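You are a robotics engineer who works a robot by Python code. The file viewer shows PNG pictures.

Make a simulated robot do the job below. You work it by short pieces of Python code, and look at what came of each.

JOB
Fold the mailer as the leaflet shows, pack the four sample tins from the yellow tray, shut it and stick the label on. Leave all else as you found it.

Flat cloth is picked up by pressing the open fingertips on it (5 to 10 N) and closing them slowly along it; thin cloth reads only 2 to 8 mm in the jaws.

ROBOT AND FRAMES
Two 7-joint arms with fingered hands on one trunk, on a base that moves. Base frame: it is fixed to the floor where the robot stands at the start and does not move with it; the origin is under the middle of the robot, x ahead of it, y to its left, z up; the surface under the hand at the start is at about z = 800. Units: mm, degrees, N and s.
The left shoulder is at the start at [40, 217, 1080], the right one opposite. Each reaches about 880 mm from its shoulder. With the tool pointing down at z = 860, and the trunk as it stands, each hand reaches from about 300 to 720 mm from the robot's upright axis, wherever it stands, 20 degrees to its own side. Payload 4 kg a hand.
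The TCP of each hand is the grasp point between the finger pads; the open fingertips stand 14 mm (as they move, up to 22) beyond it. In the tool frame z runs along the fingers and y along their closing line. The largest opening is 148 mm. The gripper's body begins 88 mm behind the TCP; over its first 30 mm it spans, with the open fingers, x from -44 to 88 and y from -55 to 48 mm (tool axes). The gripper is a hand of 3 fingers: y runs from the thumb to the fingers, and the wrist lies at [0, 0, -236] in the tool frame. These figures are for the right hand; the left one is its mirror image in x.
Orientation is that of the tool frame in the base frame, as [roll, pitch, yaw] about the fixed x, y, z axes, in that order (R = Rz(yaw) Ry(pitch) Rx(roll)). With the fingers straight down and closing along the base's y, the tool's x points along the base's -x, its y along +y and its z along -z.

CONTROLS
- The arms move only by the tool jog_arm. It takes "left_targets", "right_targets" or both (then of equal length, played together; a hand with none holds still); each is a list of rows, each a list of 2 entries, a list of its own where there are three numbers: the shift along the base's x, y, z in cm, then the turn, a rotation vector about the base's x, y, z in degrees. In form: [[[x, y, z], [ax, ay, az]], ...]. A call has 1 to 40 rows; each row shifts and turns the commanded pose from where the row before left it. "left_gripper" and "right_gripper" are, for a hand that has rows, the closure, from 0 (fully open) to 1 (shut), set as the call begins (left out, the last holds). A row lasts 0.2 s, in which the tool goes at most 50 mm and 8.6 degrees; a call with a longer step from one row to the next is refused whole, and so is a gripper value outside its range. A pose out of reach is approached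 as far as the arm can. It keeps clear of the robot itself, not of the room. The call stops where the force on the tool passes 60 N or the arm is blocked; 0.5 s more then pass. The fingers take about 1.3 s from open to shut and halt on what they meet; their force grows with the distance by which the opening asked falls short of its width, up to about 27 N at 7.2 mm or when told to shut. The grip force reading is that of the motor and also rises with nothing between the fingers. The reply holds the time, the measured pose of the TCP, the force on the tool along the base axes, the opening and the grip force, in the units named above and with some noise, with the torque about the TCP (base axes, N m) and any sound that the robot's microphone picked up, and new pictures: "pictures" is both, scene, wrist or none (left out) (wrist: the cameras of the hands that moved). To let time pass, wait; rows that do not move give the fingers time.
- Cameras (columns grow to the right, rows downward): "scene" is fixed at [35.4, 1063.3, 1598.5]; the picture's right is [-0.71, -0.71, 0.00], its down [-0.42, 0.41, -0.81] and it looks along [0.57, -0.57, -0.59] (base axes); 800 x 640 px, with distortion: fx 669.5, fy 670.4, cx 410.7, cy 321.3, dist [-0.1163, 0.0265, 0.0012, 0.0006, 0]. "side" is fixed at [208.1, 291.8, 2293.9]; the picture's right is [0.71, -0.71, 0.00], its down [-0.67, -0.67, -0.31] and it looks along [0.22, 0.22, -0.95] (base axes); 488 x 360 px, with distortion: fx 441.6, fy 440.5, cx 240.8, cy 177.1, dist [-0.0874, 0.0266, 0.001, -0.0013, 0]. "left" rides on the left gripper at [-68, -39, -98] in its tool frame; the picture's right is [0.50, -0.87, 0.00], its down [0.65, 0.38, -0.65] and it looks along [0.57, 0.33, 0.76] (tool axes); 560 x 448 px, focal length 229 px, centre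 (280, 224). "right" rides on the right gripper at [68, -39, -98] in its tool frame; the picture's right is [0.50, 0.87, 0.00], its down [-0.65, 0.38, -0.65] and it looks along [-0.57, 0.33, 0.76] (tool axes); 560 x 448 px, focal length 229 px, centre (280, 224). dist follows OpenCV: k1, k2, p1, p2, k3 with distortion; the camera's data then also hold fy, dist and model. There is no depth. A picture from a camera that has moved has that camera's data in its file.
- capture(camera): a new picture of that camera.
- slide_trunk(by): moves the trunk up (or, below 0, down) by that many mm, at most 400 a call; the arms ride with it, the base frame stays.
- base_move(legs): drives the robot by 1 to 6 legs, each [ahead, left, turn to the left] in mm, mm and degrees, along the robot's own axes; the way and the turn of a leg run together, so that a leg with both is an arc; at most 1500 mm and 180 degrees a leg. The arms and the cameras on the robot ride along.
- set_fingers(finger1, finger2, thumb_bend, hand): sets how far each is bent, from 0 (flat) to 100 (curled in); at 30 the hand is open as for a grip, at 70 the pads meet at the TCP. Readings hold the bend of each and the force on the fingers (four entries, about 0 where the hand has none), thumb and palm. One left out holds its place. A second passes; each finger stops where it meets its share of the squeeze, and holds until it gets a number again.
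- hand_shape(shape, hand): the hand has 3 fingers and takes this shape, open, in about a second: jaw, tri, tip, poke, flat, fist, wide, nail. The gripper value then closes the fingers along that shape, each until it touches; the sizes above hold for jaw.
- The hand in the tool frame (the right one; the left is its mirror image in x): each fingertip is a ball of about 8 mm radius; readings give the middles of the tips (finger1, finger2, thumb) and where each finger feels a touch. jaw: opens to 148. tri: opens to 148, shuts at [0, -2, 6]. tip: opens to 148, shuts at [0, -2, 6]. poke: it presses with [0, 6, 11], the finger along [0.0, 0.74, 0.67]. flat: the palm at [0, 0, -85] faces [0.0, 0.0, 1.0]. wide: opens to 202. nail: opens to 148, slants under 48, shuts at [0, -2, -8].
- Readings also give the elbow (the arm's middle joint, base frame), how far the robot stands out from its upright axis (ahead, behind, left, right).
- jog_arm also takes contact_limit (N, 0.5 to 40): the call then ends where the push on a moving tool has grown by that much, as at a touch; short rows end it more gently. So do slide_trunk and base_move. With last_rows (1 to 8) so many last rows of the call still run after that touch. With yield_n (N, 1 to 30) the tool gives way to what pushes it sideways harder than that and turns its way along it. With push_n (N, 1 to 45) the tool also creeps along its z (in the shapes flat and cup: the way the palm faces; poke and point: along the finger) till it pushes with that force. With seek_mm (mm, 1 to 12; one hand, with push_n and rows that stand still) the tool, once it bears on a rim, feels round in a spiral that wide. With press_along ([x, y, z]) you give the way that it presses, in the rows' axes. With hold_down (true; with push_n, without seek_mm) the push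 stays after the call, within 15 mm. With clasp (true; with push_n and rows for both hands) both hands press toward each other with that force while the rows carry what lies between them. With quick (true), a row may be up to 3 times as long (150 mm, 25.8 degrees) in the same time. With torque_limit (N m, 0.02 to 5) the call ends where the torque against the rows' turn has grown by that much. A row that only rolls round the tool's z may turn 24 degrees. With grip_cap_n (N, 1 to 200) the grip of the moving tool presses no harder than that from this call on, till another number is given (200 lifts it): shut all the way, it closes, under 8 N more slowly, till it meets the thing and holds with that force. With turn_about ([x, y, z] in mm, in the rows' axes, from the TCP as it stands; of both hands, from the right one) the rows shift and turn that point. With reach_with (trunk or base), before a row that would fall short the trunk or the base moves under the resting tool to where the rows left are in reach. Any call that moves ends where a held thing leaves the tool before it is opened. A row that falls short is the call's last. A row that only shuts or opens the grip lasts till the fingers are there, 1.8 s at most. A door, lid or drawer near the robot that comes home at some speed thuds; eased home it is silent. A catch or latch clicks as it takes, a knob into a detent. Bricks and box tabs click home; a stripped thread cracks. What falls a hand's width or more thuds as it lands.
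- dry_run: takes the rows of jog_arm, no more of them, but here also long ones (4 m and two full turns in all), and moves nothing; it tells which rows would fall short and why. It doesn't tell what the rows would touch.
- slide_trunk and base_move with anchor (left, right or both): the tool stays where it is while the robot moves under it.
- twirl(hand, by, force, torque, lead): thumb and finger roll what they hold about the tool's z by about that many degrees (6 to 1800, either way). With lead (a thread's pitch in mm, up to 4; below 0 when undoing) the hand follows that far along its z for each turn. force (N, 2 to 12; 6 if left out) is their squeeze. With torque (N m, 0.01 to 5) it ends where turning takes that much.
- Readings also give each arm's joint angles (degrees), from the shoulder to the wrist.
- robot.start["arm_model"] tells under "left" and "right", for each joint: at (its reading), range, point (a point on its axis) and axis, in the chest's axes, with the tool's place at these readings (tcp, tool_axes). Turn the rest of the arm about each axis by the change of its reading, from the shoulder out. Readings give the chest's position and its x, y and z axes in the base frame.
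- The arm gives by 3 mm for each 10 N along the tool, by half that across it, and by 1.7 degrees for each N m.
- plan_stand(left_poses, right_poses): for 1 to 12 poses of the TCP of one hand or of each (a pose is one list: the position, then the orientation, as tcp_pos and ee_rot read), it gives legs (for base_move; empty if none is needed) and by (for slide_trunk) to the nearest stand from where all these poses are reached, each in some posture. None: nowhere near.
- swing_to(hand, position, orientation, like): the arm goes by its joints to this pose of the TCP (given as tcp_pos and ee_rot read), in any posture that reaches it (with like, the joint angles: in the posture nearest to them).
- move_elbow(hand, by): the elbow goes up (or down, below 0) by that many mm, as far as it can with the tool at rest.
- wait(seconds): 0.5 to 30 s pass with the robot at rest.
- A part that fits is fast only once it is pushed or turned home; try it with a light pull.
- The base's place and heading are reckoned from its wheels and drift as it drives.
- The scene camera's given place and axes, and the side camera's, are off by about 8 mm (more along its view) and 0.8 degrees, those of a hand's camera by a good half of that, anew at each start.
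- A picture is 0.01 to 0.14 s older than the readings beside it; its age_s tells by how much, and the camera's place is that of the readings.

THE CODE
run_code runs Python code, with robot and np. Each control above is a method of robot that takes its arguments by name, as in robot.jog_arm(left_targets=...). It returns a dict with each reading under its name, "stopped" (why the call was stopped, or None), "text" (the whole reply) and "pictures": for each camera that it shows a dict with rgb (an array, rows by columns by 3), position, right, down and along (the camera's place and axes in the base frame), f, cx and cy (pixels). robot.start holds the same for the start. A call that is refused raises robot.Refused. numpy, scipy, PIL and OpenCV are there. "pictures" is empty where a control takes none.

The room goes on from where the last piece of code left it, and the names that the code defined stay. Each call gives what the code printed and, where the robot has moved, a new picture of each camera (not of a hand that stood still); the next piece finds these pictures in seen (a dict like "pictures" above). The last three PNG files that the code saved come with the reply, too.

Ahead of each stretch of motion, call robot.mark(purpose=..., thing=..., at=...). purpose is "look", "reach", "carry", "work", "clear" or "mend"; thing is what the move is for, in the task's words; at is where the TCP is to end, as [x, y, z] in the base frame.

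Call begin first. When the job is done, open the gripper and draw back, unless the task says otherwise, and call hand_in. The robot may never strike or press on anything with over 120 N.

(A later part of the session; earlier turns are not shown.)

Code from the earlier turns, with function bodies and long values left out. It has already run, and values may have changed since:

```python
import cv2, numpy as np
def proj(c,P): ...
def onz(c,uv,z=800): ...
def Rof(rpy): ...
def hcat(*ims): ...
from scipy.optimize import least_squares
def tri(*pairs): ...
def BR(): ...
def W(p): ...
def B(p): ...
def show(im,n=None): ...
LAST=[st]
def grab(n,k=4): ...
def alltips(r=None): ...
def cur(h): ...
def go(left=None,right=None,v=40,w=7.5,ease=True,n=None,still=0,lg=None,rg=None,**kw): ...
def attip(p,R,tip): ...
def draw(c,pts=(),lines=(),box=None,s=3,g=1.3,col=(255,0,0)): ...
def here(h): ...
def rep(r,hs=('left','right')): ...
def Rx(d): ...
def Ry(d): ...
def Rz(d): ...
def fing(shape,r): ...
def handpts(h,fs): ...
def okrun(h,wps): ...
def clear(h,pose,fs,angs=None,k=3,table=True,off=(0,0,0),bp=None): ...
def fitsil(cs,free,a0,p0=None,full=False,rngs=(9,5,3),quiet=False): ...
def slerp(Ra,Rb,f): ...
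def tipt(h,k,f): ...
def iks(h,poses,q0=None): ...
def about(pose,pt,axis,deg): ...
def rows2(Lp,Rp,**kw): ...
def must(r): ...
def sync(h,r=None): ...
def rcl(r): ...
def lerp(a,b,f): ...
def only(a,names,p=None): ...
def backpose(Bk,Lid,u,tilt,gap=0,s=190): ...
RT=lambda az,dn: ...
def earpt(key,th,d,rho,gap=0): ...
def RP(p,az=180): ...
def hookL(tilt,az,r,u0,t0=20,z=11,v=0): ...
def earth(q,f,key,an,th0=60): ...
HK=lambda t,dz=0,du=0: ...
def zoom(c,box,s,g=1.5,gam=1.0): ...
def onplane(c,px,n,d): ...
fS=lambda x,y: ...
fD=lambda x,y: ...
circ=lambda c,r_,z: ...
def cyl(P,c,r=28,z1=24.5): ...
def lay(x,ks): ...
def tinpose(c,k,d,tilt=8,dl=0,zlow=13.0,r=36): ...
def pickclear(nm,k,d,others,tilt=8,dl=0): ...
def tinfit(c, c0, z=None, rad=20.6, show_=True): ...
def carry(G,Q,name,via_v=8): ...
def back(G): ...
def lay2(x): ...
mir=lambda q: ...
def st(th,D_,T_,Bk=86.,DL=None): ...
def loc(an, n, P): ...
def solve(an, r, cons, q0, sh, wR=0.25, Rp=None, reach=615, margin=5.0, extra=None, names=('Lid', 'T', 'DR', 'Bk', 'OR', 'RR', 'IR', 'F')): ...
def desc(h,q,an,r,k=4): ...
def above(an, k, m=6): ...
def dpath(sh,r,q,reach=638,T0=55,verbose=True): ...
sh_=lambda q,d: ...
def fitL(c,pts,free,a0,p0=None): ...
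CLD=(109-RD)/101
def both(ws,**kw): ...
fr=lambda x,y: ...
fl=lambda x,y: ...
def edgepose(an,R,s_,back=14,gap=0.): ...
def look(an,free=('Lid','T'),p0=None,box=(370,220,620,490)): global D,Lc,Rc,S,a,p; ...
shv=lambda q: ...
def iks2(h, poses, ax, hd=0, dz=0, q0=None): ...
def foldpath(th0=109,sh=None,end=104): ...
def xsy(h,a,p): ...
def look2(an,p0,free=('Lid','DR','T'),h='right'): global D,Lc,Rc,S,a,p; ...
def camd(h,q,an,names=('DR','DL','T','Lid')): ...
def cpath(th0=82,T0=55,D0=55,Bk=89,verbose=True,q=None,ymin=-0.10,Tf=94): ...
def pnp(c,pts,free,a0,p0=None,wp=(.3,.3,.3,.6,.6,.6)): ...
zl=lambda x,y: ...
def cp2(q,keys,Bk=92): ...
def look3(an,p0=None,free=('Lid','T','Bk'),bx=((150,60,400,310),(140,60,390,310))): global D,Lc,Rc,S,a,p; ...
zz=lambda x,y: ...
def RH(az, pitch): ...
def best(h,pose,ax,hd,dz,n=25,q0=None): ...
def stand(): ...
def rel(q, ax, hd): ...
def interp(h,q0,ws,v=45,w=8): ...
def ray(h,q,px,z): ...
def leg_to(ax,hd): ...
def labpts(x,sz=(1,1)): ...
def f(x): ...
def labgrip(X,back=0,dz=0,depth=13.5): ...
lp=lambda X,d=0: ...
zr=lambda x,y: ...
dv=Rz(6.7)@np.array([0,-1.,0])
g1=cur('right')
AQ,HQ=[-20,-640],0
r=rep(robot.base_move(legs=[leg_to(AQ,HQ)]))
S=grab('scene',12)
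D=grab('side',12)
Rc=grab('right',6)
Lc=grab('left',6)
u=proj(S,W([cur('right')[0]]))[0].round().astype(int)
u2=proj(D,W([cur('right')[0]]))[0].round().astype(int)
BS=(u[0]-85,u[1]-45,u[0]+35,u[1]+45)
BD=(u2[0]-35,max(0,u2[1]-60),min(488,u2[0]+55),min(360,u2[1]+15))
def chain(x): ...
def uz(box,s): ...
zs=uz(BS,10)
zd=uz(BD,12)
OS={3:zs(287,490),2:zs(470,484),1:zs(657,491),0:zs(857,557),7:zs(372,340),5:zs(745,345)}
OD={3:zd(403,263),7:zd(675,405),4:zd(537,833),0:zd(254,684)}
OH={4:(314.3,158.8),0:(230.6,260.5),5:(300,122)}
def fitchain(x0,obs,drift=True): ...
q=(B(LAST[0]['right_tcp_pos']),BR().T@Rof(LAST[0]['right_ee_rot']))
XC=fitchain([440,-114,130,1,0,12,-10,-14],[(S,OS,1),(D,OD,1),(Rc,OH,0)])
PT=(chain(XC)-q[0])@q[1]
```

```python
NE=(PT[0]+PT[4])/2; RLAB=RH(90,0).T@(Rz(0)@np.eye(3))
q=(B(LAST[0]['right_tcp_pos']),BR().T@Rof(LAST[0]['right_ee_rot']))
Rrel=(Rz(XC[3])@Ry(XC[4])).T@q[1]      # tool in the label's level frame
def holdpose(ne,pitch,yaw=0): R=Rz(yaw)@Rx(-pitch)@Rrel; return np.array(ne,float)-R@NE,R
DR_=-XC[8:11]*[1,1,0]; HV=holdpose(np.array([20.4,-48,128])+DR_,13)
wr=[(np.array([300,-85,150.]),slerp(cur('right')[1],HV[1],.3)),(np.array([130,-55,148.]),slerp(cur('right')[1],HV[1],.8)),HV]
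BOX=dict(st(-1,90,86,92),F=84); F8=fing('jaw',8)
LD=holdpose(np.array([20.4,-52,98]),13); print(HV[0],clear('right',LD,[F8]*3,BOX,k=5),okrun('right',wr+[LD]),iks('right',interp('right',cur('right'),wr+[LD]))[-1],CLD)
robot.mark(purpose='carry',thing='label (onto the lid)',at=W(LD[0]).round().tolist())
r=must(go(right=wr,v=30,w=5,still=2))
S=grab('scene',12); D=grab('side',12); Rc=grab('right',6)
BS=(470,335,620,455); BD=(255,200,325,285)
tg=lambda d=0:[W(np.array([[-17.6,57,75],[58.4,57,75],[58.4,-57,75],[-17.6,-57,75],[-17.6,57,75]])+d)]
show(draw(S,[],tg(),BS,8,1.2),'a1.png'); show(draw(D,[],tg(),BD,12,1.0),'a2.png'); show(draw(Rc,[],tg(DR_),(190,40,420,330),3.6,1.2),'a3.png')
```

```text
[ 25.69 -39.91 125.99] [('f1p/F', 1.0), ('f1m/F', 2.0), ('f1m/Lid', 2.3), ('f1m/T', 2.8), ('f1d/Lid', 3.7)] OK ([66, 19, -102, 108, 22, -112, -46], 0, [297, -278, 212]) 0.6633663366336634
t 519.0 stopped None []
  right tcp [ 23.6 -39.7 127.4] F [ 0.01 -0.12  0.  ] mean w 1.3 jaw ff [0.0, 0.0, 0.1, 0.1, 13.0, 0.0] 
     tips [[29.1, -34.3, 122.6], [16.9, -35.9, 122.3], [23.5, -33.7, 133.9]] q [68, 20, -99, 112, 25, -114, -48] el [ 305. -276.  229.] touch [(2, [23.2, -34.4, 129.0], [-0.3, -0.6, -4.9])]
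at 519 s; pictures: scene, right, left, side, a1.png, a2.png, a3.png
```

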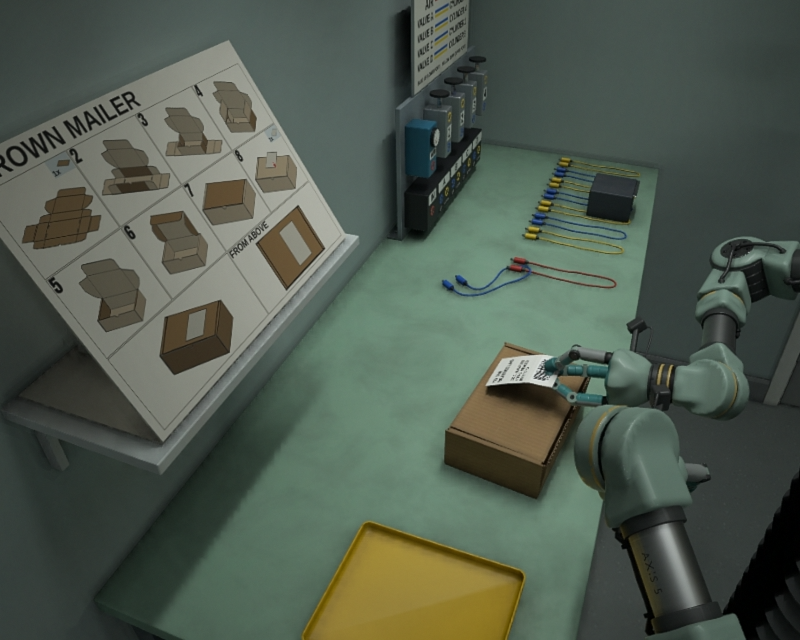

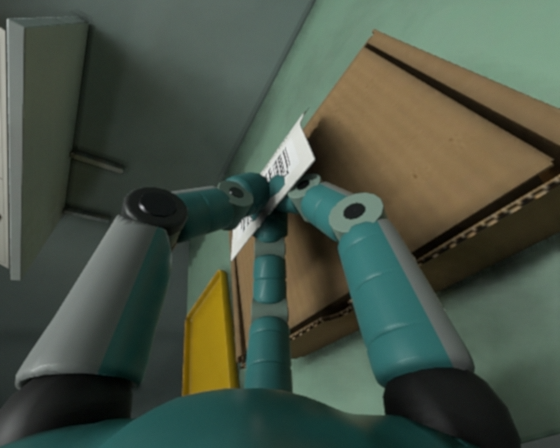

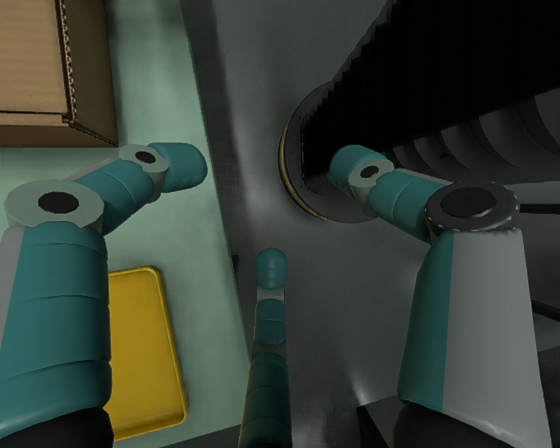

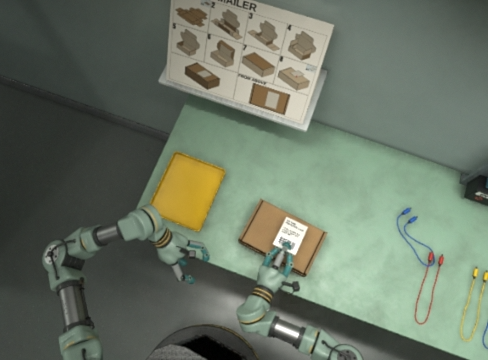

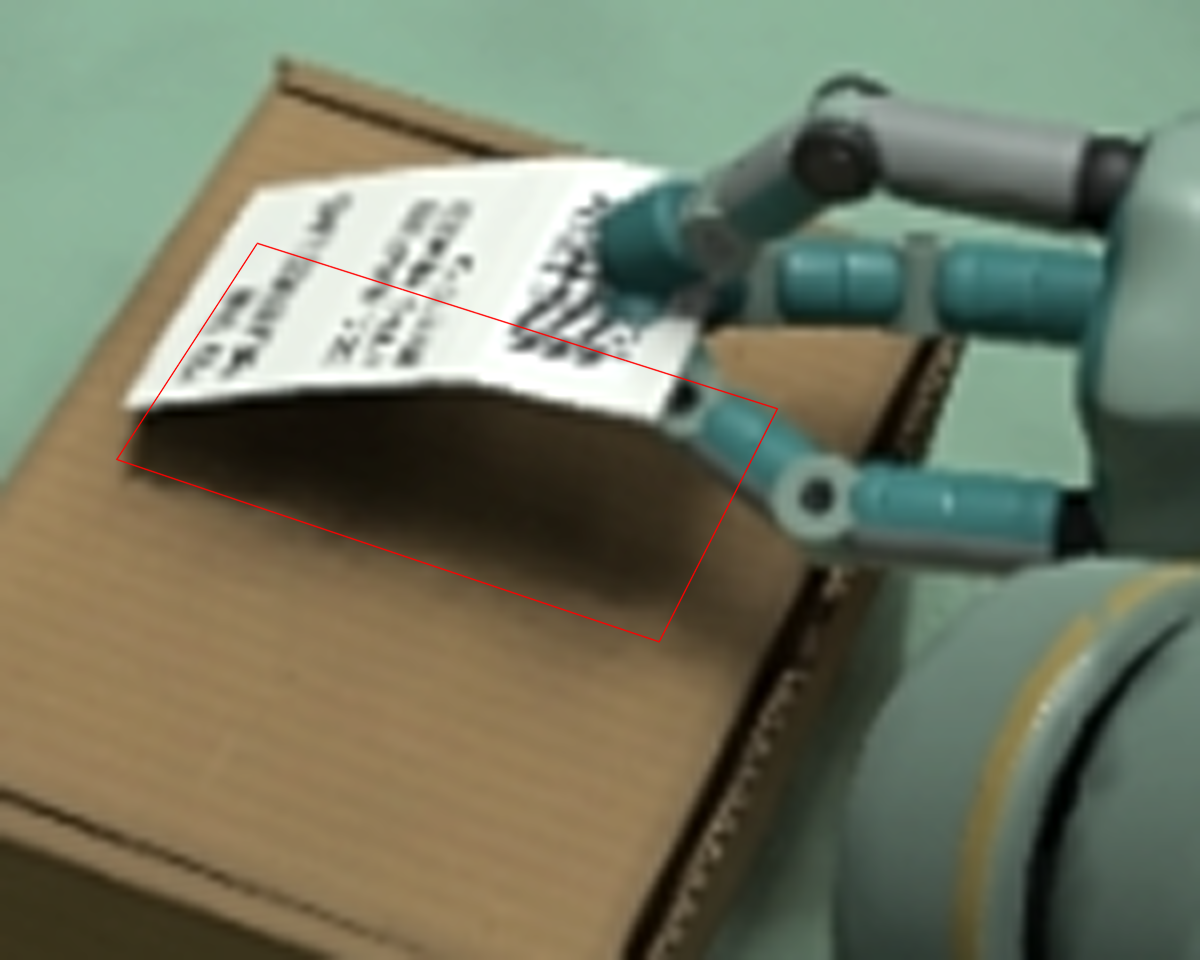

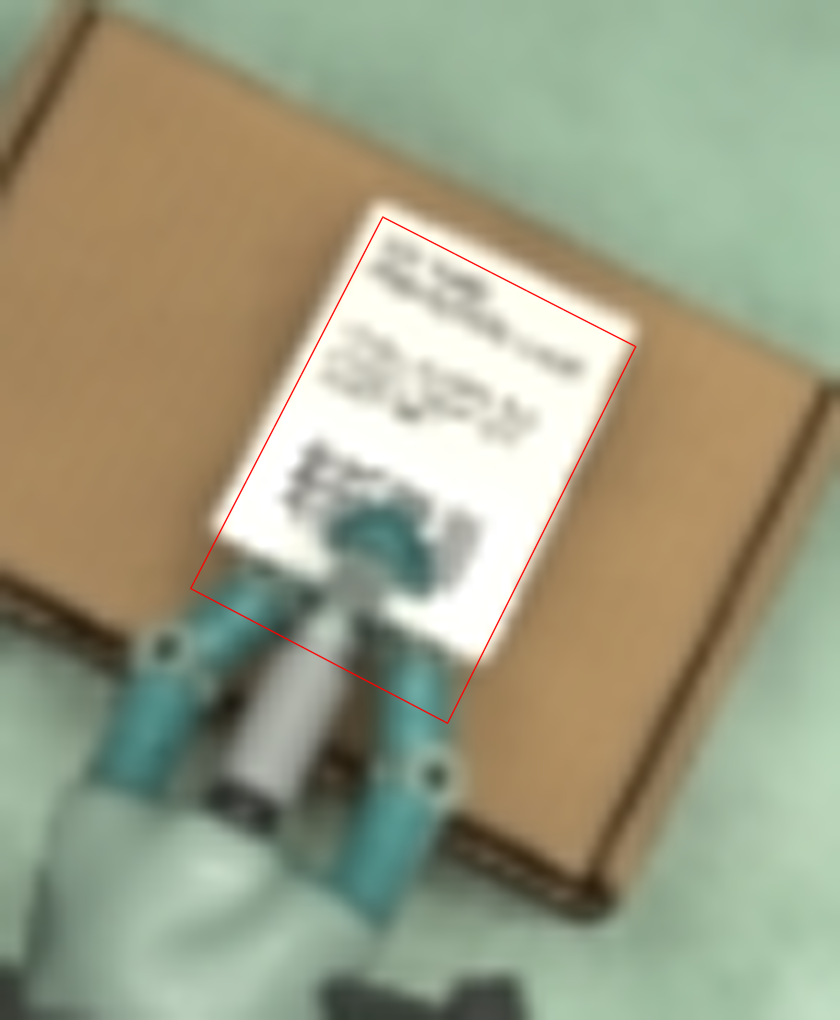

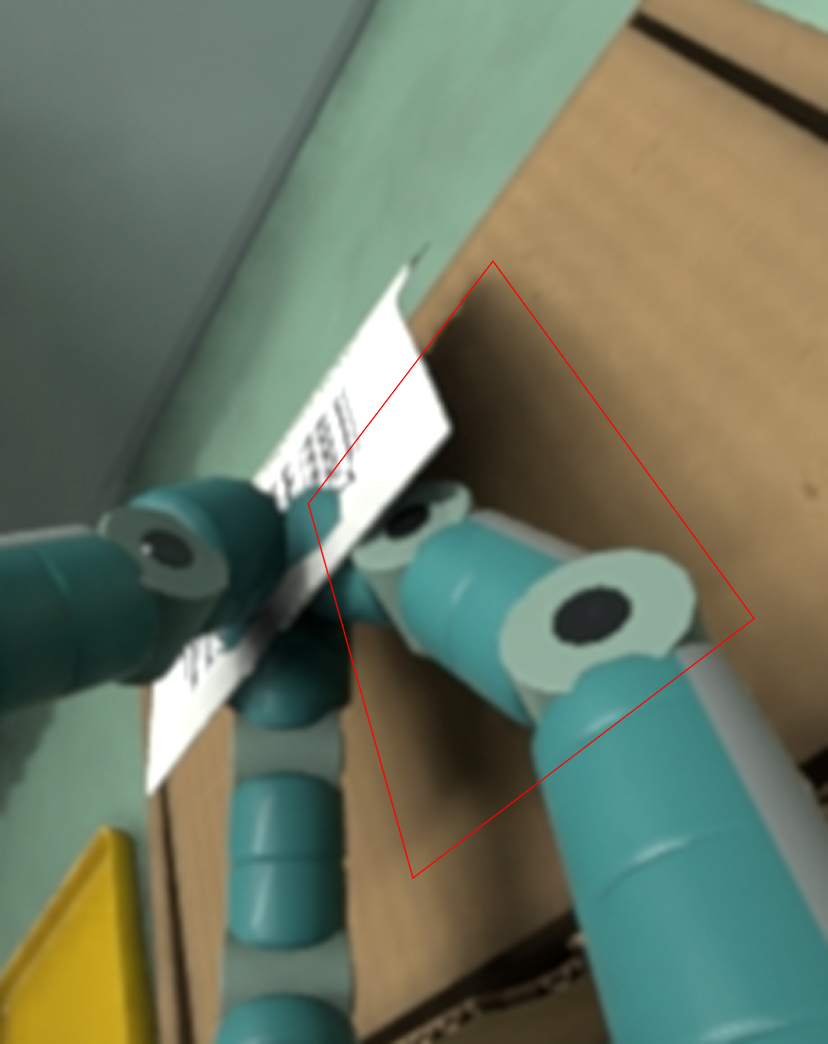

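```python
zs=uz(BS,8); zd=uz(BD,12)
OS={3:zs(122,408),1:zs(455,379),0:zs(657,420),7:zs(257,189),5:zs(590,157)}; OD={3:zd(380,199),7:zd(640,326),4:zd(486,668),0:zd(209,527)}
XH=fitchain([22,-45,128,0,0,-8,-25,-29],[(S,OS,1),(D,OD,1),(Rc,OH,0)]); print((chain(XH)+XH[8:11]).round(1).tolist())
fitsil([S,D],['F'],dict(BOX,Bk=92,Lid=89),[0,0,0,0,0,0]); 
# lid height from the hand camera: back-right lid corner and front-right
print('lid corners',tri((Rc,(366.5,46)),(S,zs(281,88)))[0].round() if 0 else '',B(onz(Rc,(366.5,46),W([0,0,75])[2])).round(1),B(onz(Rc,(553,168),W([0,0,73])[2])).round(1))
RLft=Rz(33)@cur('left')[1]; F14=fing('wide',14); lcl=lambda r_:(109-r_)/101
def lpress(u,v,z): return attip(np.array([u,v,z])-XH[8:11]*[1,1,0],RLft,tipt('left',1,F14))
LP1=lpress(20.4,38,85); print(LP1[0],LP1[1][:,2].round(2),clear('left',LP1,[F14]*3,BOX,k=4))
wl=[(np.array([-120,-90,175.]),slerp(cur('left')[1],RLft,.5)),lpress(-15,28,135),lpress(20.4,38,100),LP1]; print(okrun('left',wl),iks('left',interp('left',cur('left'),wl))[-1])
def hh(qL,fL,qR,fR):
    PL,rL,nL=handpts('left',[fL]*3); PR,rR,nR=handpts('right',[fR]*3); d=np.linalg.norm((qL[0]+PL@qL[1].T)[:,None]-(qR[0]+PR@qR[1].T)[None],axis=2)-rL[:,None]-rR[None]; i,j=np.unravel_index(d.argmin(),d.shape); return round(d.min()),nL[i],nR[j]
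print([hh(q,F14,LD,F8) for q in wl], hh(lpress(20.4,0,85),F14,LD,fing('jaw',20)))
```

```text
[ 22.7 -45.8 128.6   0.6  -0.   -7.2 -26.5 -26.5  -2.8  -2.9   0.6] [-0.3 -0.2  0.7  0.2 -0.5  0.1  0.1  0.  -0.4 -0.1  0.1  0.3 -0.1  0.4 -0.3 -0.2  0.4  0.2  0.1 -0.1 -0.1  0.  -0.   0.1 -0.3 -0.3  0.2 -0. ]
[[-18.1, -49.1, 129.2], [-18.5, -11.4, 124.4], [-18.8, 22.6, 107.4], [-19.2, 56.6, 90.5], [57.9, -48.3, 129.2], [57.5, -10.6, 124.4], [57.2, 23.4, 107.5], [56.8, 57.4, 90.6]]
n [123, 198] med 0.65 pose [-0.3 -0.7  0.   0.   0.  -0.1] {'F': 84.3, 'Bk': 92.0, 'DR': 90.0, 'Lid': 89.0, 'DL': 90.0, 'FL': 90.0, 'BL': 90.0, 'OL': 90.0, 'RL': 90.0, 'IL': 90.0, 'BRr': 90.0, 'FR': 90.0, 'OR': 90.0, 'RR': 90.0, 'IR': 90.0, 'T': 86.0}
lid corners  [110.6  71.1  75. ] [108.  -75.4  73. ]
[29.13 46.55 97.83] [ 0.55  0.2  -0.81] [('f1tip/Lid', 0.7), ('f1d/Lid', 4.9), ('f1m/Lid', 5.9), ('f0tip/Lid', 10.6)]
OK ([70, 3, -51, 45, 96, -86, 118], 0, [-223, -250, 261])
[(94, 'f2tip', 'palm'), (67, 'f1tip', 'f2tip'), (52, 'f1m', 'f2tip'), (52, 'f1m', 'f2tip')] (17, 'f1m', 'f1tip')
at 519 s; pictures: scene, side
```

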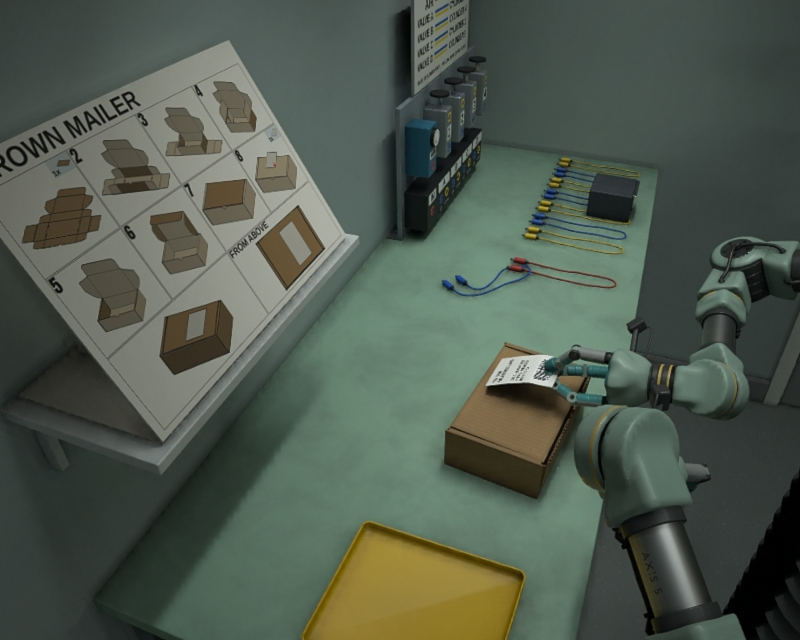

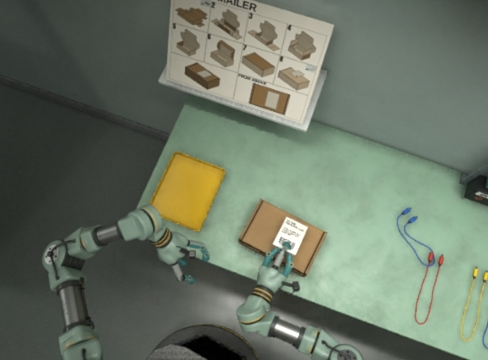

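```python
h0=cur('right'); ne=h0[0]+h0[1]@NE
cen=np.array([22.5,8,100.]); TD=sh_(about(h0,cen,[0,0,1],-0.6),[0.8,-0.5,-15.0]); LD=sh_(TD,[0,-1.3,-12])
print(clear('right',sh_(LD,XH[8:11]*[1,1,0]),[F8]*3,BOX,k=3))
wl=[(np.array([-120,-90,175.]),slerp(cur('left')[1],RLft,.5)),lpress(-15,28,138),lpress(20,38,112),lpress(20,38,100)]
robot.mark(purpose='carry',thing='label (far edge onto the lid; left fingertip to press it)',at=W(LD[0]).round().tolist())
r=must(go(left=wl,right=[sh_(TD,[0,0,6]),sh_(TD,[0,0,3]),TD],lg=lcl(14),v=30,w=5,still=1))
S=grab('scene',8); D=grab('side',8); Rc=grab('right',6); Lc=grab('left',6)
show(hcat(draw(S,alltips(),tg(),BS,5,1.2),draw(D,alltips(),tg(),BD,600/85,1.0)),'a1.png'); show(hcat(draw(Lc,[],tg(-XH[8:11]*[1,1,0]),(100,40,460,400),2.4,1.2),draw(Rc,[],tg(-XH[8:11]*[1,1,0]),(100,40,460,400),2.4,1.2)),'a3.png')
```

```text
[('f1p/F', 2.9), ('f1m/F', 3.9), ('f1m/Lid', 5.3)]
t 523.5 stopped None []
  left tcp [ 27.4  47.1 114.2] F [-0.12 -0.38 -0.1 ]  w 12.7 wide ff [0.0, 0.0, 0.0, 0.0, 0.0, 0.0] 
     tips [[29.0, 62.0, 112.7], [21.7, 43.0, 101.2], [41.7, 42.1, 115.2]] q [71, 5, -52, 49, 98, -86, 121] el [-235. -249.  267.] touch None
  right tcp [ 26.8 -39.7 110.7] F [-0.35 -0.1   0.1 ]  w 1.3 jaw ff [0.0, 0.1, 0.0, 0.0, 13.0, 0.0] 
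     tips [[32.4, -34.5, 105.9], [20.2, -35.9, 105.6], [26.9, -33.8, 117.2]] q [66, 20, -100, 111, 24, -114, -48] el [ 301. -279.  220.] touch [(2, [26.5, -34.5, 112.3], [-0.4, -0.7, -4.9])]
at 524 s; pictures: scene, right, left, side, a1.png, a3.png
```

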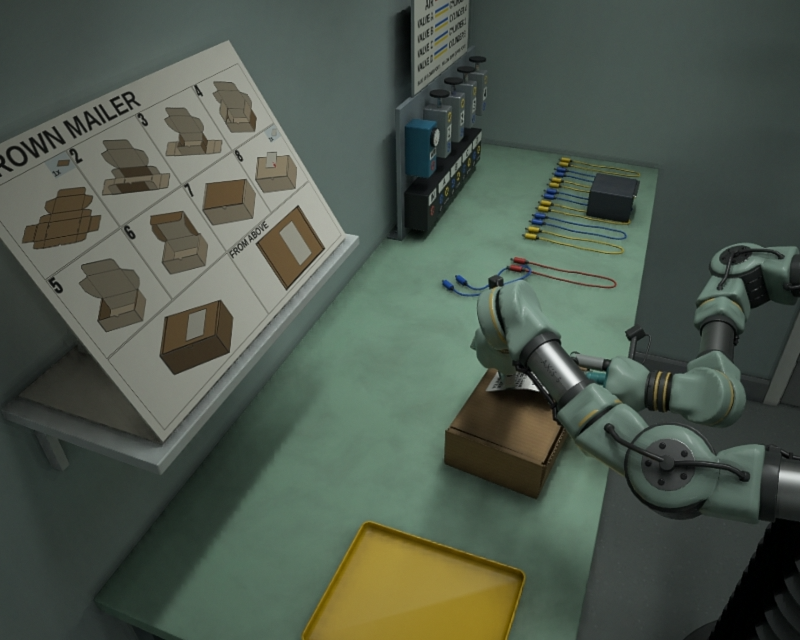

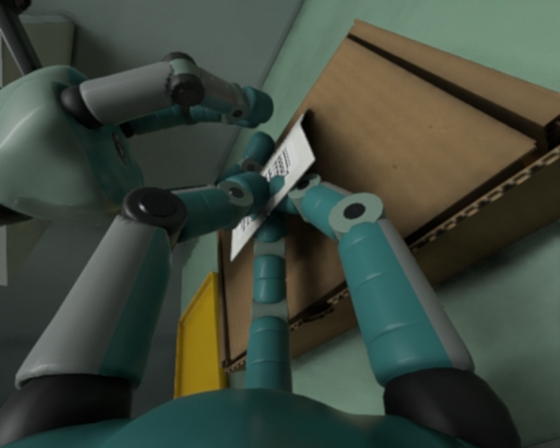

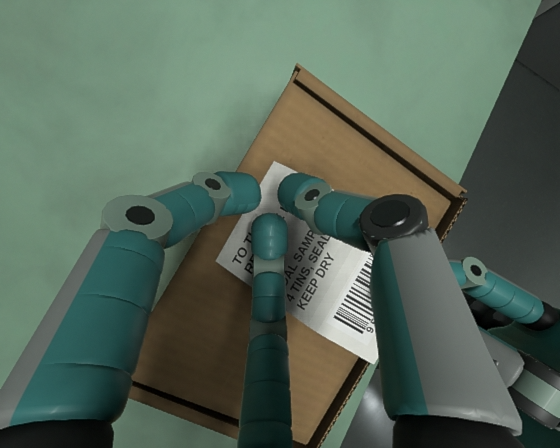

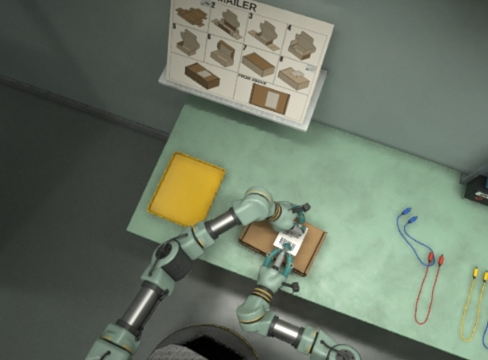

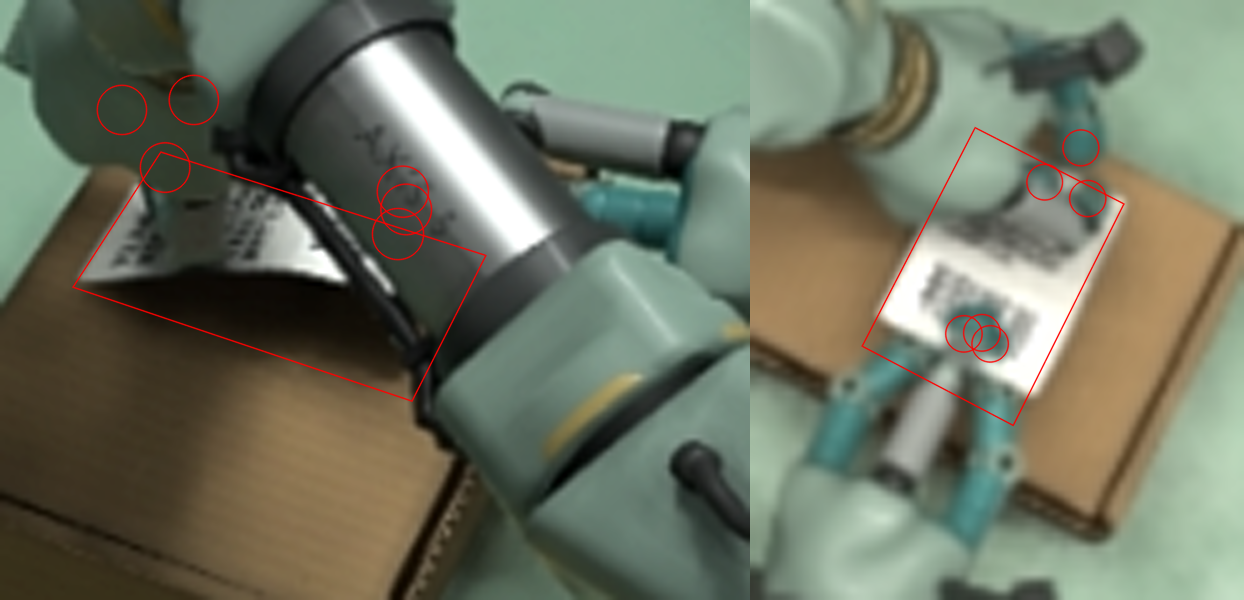

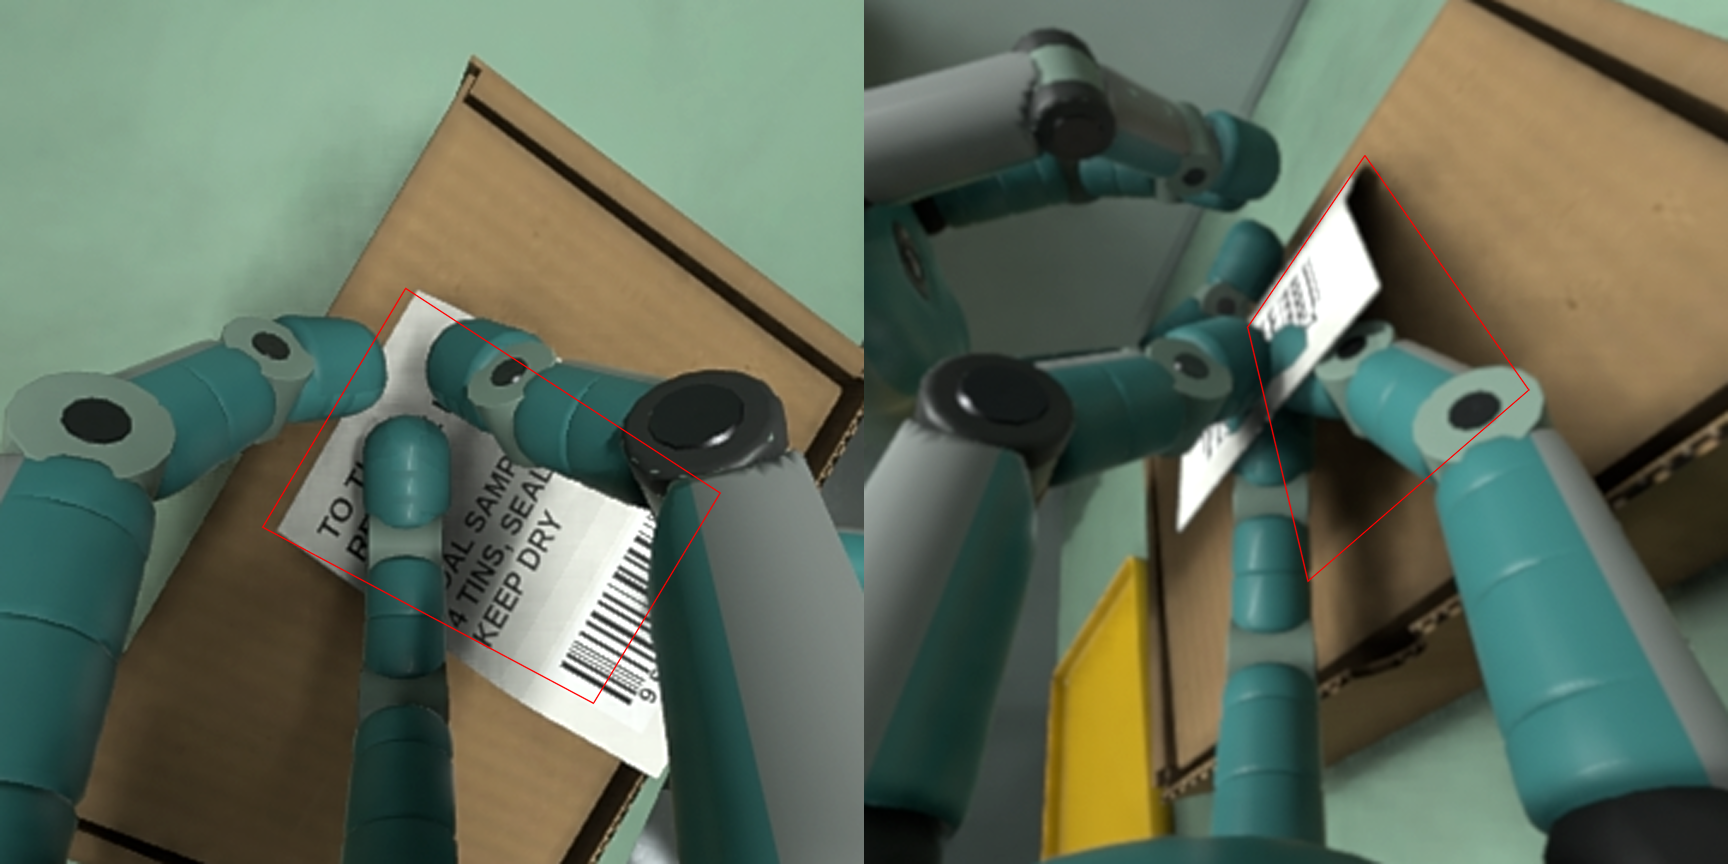

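```python
zl=uz((100,40),2.4); Z=W([0,0,75])[2]
pts={k:B(onz(Lc,zl(*v),Z))[:2].round(1) for k,v in dict(labFL=(277,531),labFR=(417,290),lidBR=(465,98),back1=(328,316),back2=(137,633),lidFR=(841,386),wallBR=(474,56),lidL1=(80,829),lidL2=(168,863)).items()}; print(pts)
```

```text
{'labFL': array([-13.9,  55.8]), 'labFR': array([62.5, 56.8]), 'lidBR': array([112.7,  72. ]), 'back1': array([43.6, 73.5]), 'back2': array([-55.9,  73.8]), 'lidFR': array([110.1, -71.2]), 'wallBR': array([123.2,  75.6]), 'lidL1': array([-111.5,   60.1]), 'lidL2': array([-111.2,   34.4])}
at 524 s; pictures: none, as the robot has not moved
```

```python
TD2=sh_(TD,[-2.8,0,0.3]); LD=sh_(TD2,[0,-1.3,-11.8])
c=cur('left'); L1=sh_(c,[-1,-2,-5]); L2=sh_(c,[-1,-2,-15.5]); L3=sh_(c,[-1,-2,-19])
robot.mark(purpose='work',thing='label (press on)',at=W(L3[0]).round().tolist())
Lp=[(c[0]+(L1[0]-c[0])*f,c[1]) for f in(.5,1)]+[(L1[0]+(L2[0]-L1[0])*f,c[1]) for f in(.25,.5,.75,1)]+[sh_(L2,[0,0,-1.8]),L3,L3,L3]
Rp=[(TD[0]+(TD2[0]-TD[0])*f,TD[1]) for f in(.6,1)]+[(TD2[0]+(LD[0]-TD2[0])*f,TD[1]) for f in(.25,.5,.75,1)]+[LD]*4
r=rows2(Lp,Rp,contact_limit=8)
S=grab('scene',8); D=grab('side',8); Rc=grab('right',6); Lc=grab('left',6)
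show(hcat(draw(S,[],tg(),BS,5,1.2),draw(D,[],tg(),BD,600/85,1.0)),'a1.png'); show(hcat(draw(Lc,[],tg(),(100,40,460,400),2.4,1.2),draw(Rc,[],tg(),(100,40,460,400),2.4,1.2)),'a3.png')
```

```text
t 525.7 stopped None []
  left tcp [26.8 45.6 94. ] F [-0.41 -0.65  1.43] mean w 12.6 wide ff [0.0, 2.0, 0.1, 0.0, 0.0, 0.0] 
     tips [[28.5, 60.5, 92.5], [22.0, 40.5, 83.1], [41.2, 40.6, 95.0]] q [70, 5, -52, 49, 97, -85, 120] el [-237. -255.  258.] touch [(1, [18.4, 42.5, 74.2], [-3.6, 2.0, -8.9])]
  right tcp [ 22.4 -40.5 100. ] F [0.07 1.12 0.35] mean w 1.3 jaw ff [0.0, 0.0, 0.0, 0.0, 12.7, 0.1] 
     tips [[27.9, -35.3, 95.2], [15.8, -36.7, 94.9], [22.4, -34.6, 106.5]] q [65, 19, -100, 109, 22, -113, -47] el [ 292. -282.  211.] touch [(2, [21.9, -34.9, 101.5], [-0.5, -0.4, -5.0])]
at 526 s; pictures: scene, right, left, side, a1.png, a3.png
```

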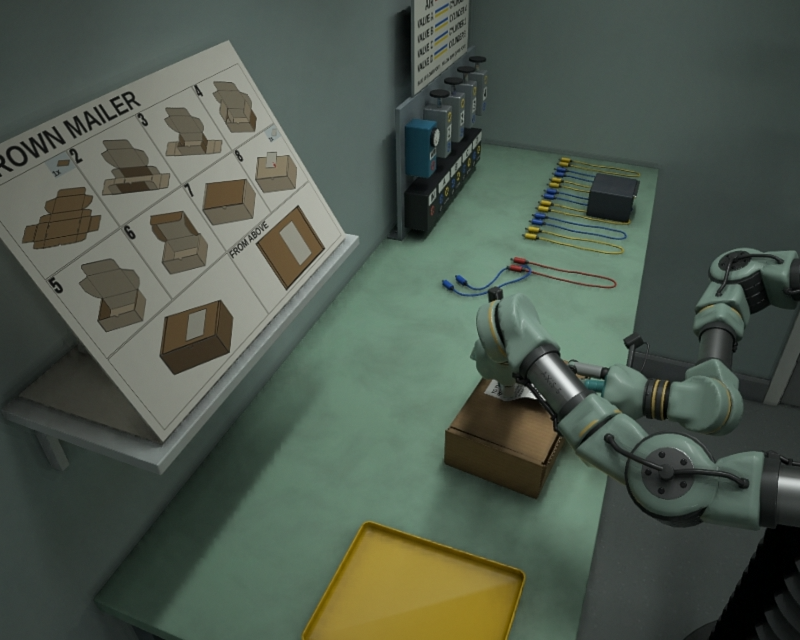

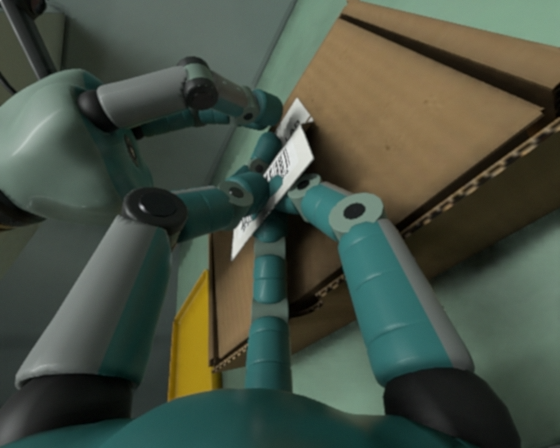

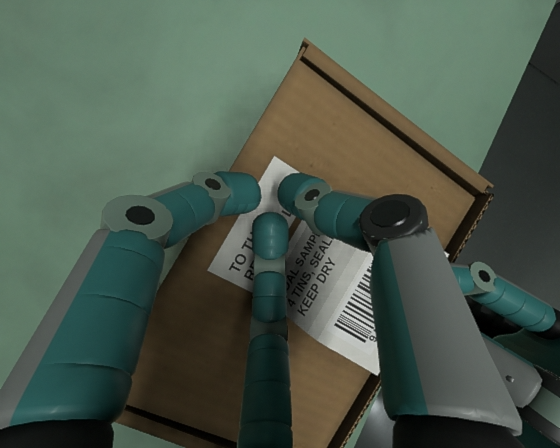

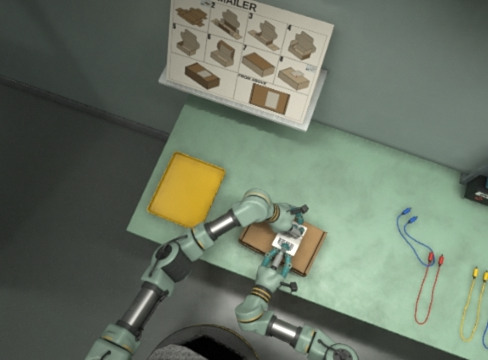

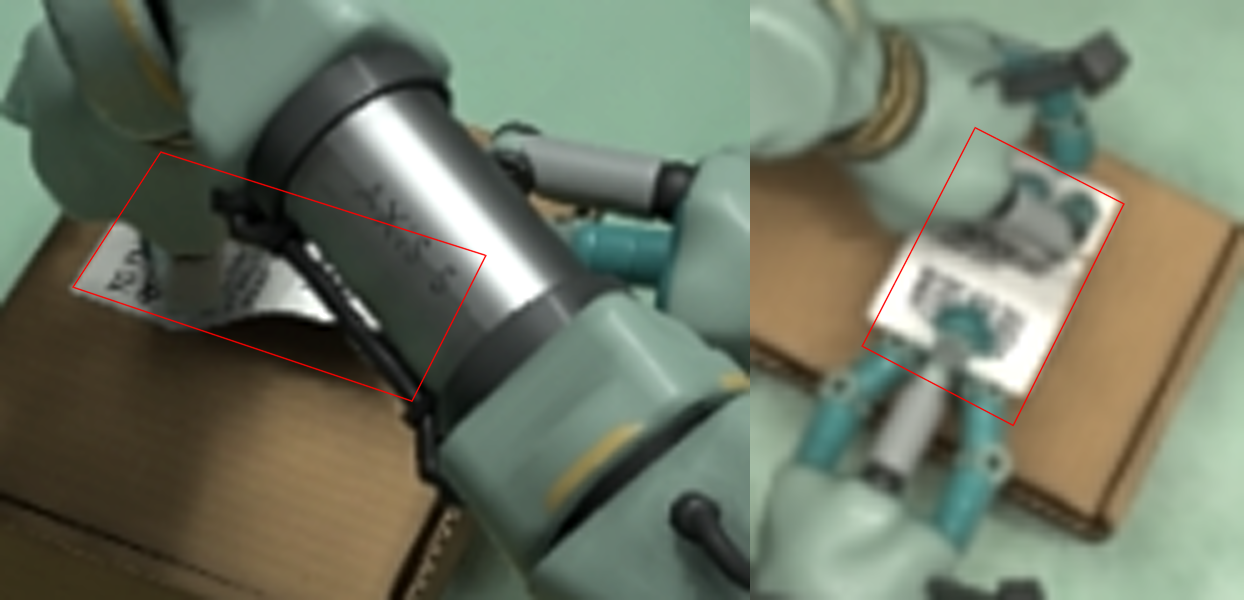

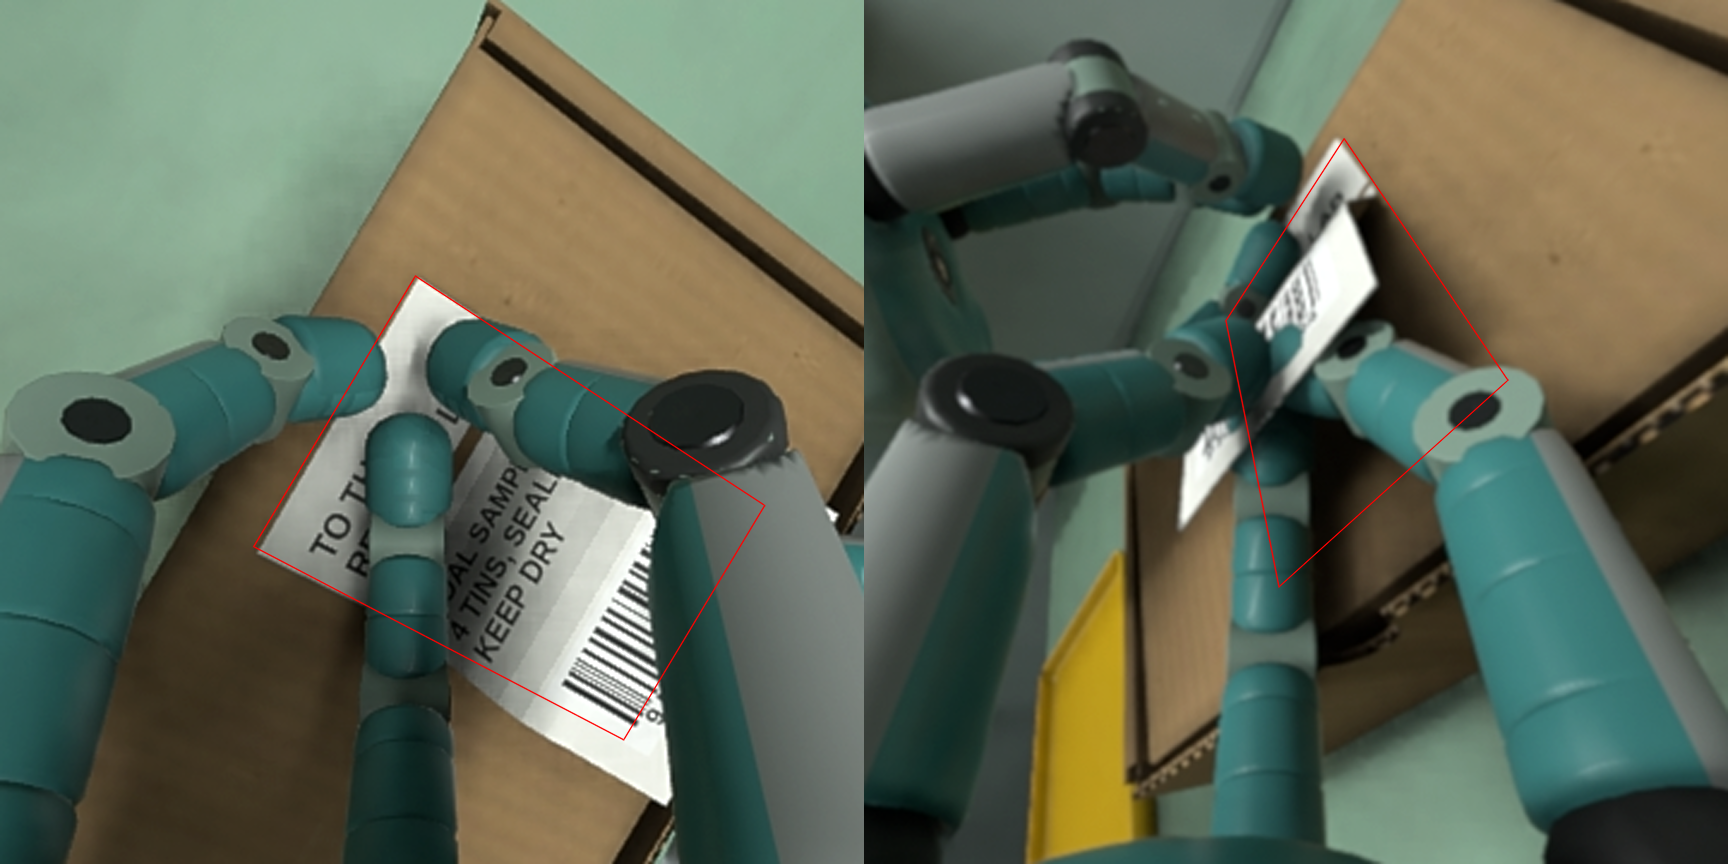

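```python
r=must(go(left=here('left'),n=4,push_n=7,press_along=[0,0,-1],hold_down=True))
robot.mark(purpose='clear',thing='label (let go of its near end)',at=W(LD[0]+[0,-40,8]).round().tolist())
print(clear('right',sh_(LD,[0,0,3]),[fing('jaw',18)]*3,BOX,k=3))
r=must(go(right=[sh_(LD,[0,0,3])],n=2,ease=False,still=2,rg=rcl(18),grip_cap_n=200)); print(r['right_fingertips'])
Rc=grab('right',6); Lc=grab('left',6)
show(hcat(draw(Lc,[],tg(),(100,40,460,400),2.4,1.2),draw(Rc,[],tg(),(100,40,460,400),2.4,1.2)),'a3.png')
```

```text
t 527.2 stopped None []
  left tcp [25.5 45.2 93.7] F [-1.1  -0.34  4.78] mean w 12.6 wide ff [0.0, 6.6, 0.1, 0.1, 0.0, 0.0] 
     tips [[27.2, 60.0, 92.2], [20.5, 40.6, 83.0], [39.9, 40.2, 94.6]] q [70, 5, -52, 49, 97, -85, 119] el [-237. -253.  255.] touch [(1, [17.3, 42.4, 74.5], [-3.3, 1.9, -8.5])]
[('f1p/F', 1.1), ('f1m/F', 2.1), ('f1m/Lid', 3.9)]
t 529.5 stopped None []
  right tcp [ 22.8 -40.9 103.1] F [ 1.29  0.04 -0.18] mean w 20.8 jaw ff [0.1, 0.0, 0.0, 0.0, 0.0, 0.1] 
     tips [[39.4, -37.0, 94.0], [6.9, -36.9, 92.0], [21.7, -31.4, 119.6]] q [65, 19, -100, 109, 22, -113, -47] el [ 296. -280.  211.] touch None
[[16.0, 9.0, 5.8], [-16.5, 8.8, 6.4], [0.1, -18.3, 5.4]]
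at 530 s; pictures: scene, right, side, a3.png
```

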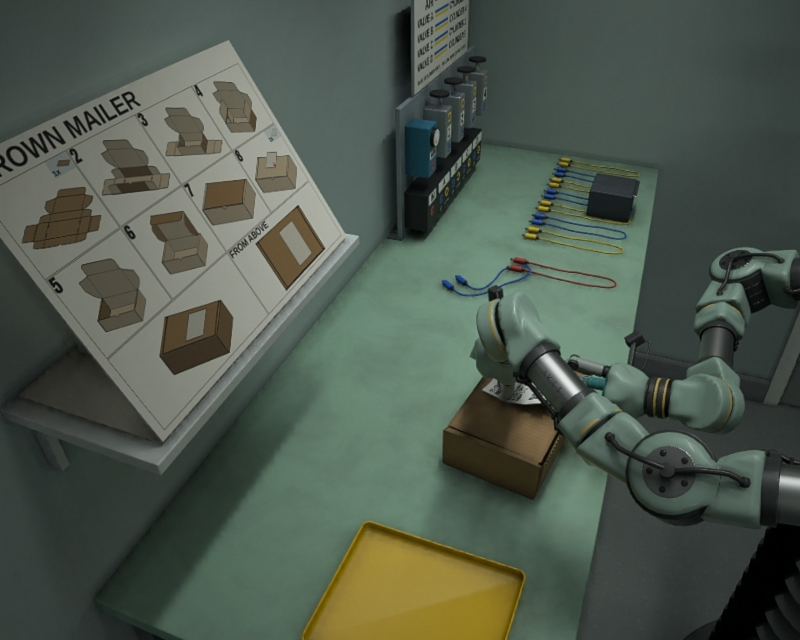

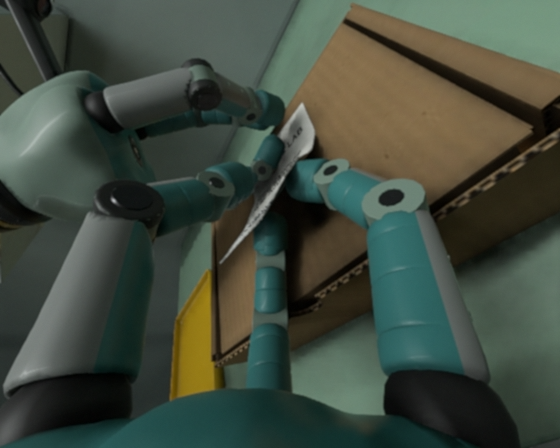

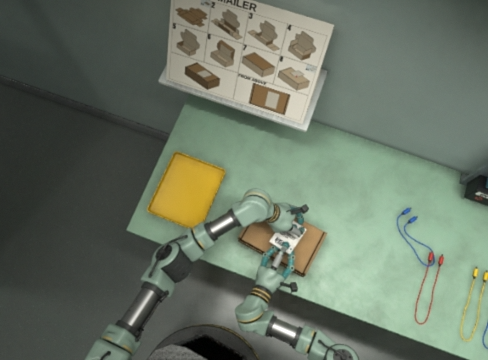

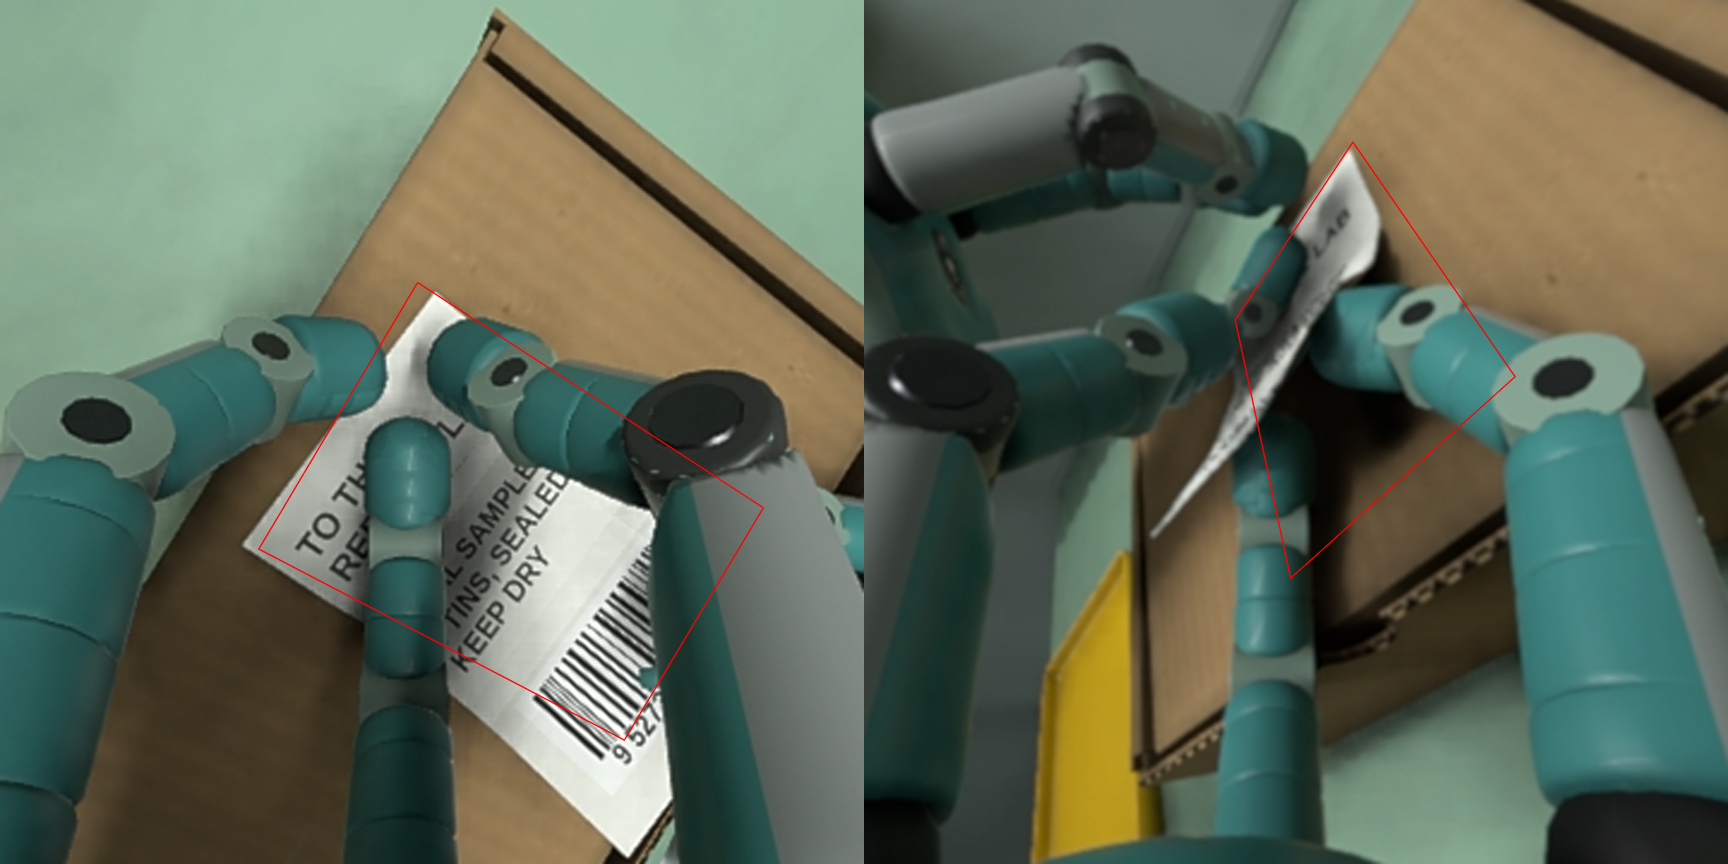

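```python
S=grab('scene',10); D=grab('side',10); Lc=grab('left',8)
a,p=fitsil([S,D],['F'],dict(BOX,Bk=92,Lid=89),[-1,0,0,0,0,-1])
show(zoom(Lc,(90,20,510,448),3,1.2),'a1.png')
r=LAST[0]; print([l for l in r['text'].split('\n') if 'left_still' in l or 'left_finger f' in l or 'left_force' in l or 'torque' in l])
```

```text
n [90, 181] med 0.5 pose [-0.7  0.2  0.   0.   0.  -1.6] {'F': 83.9, 'Bk': 92.0, 'DR': 90.0, 'Lid': 89.0, 'DL': 90.0, 'FL': 90.0, 'BL': 90.0, 'OL': 90.0, 'RL': 90.0, 'IL': 90.0, 'BRr': 90.0, 'FR': 90.0, 'OR': 90.0, 'RR': 90.0, 'IR': 90.0, 'T': 86.0}
['left_force: [0.2, -0.2, 7.6]', 'left_still pressing with: 7', 'left_wrist_torque: [0.05, 0.09, 0.0]', 'left_finger forces: [0.0, 7.3, 0.0, 0.0, 0.1, 0.0]', 'right_wrist_torque: [0.01, -0.05, 0.03]']
at 530 s; pictures: a1.png
```

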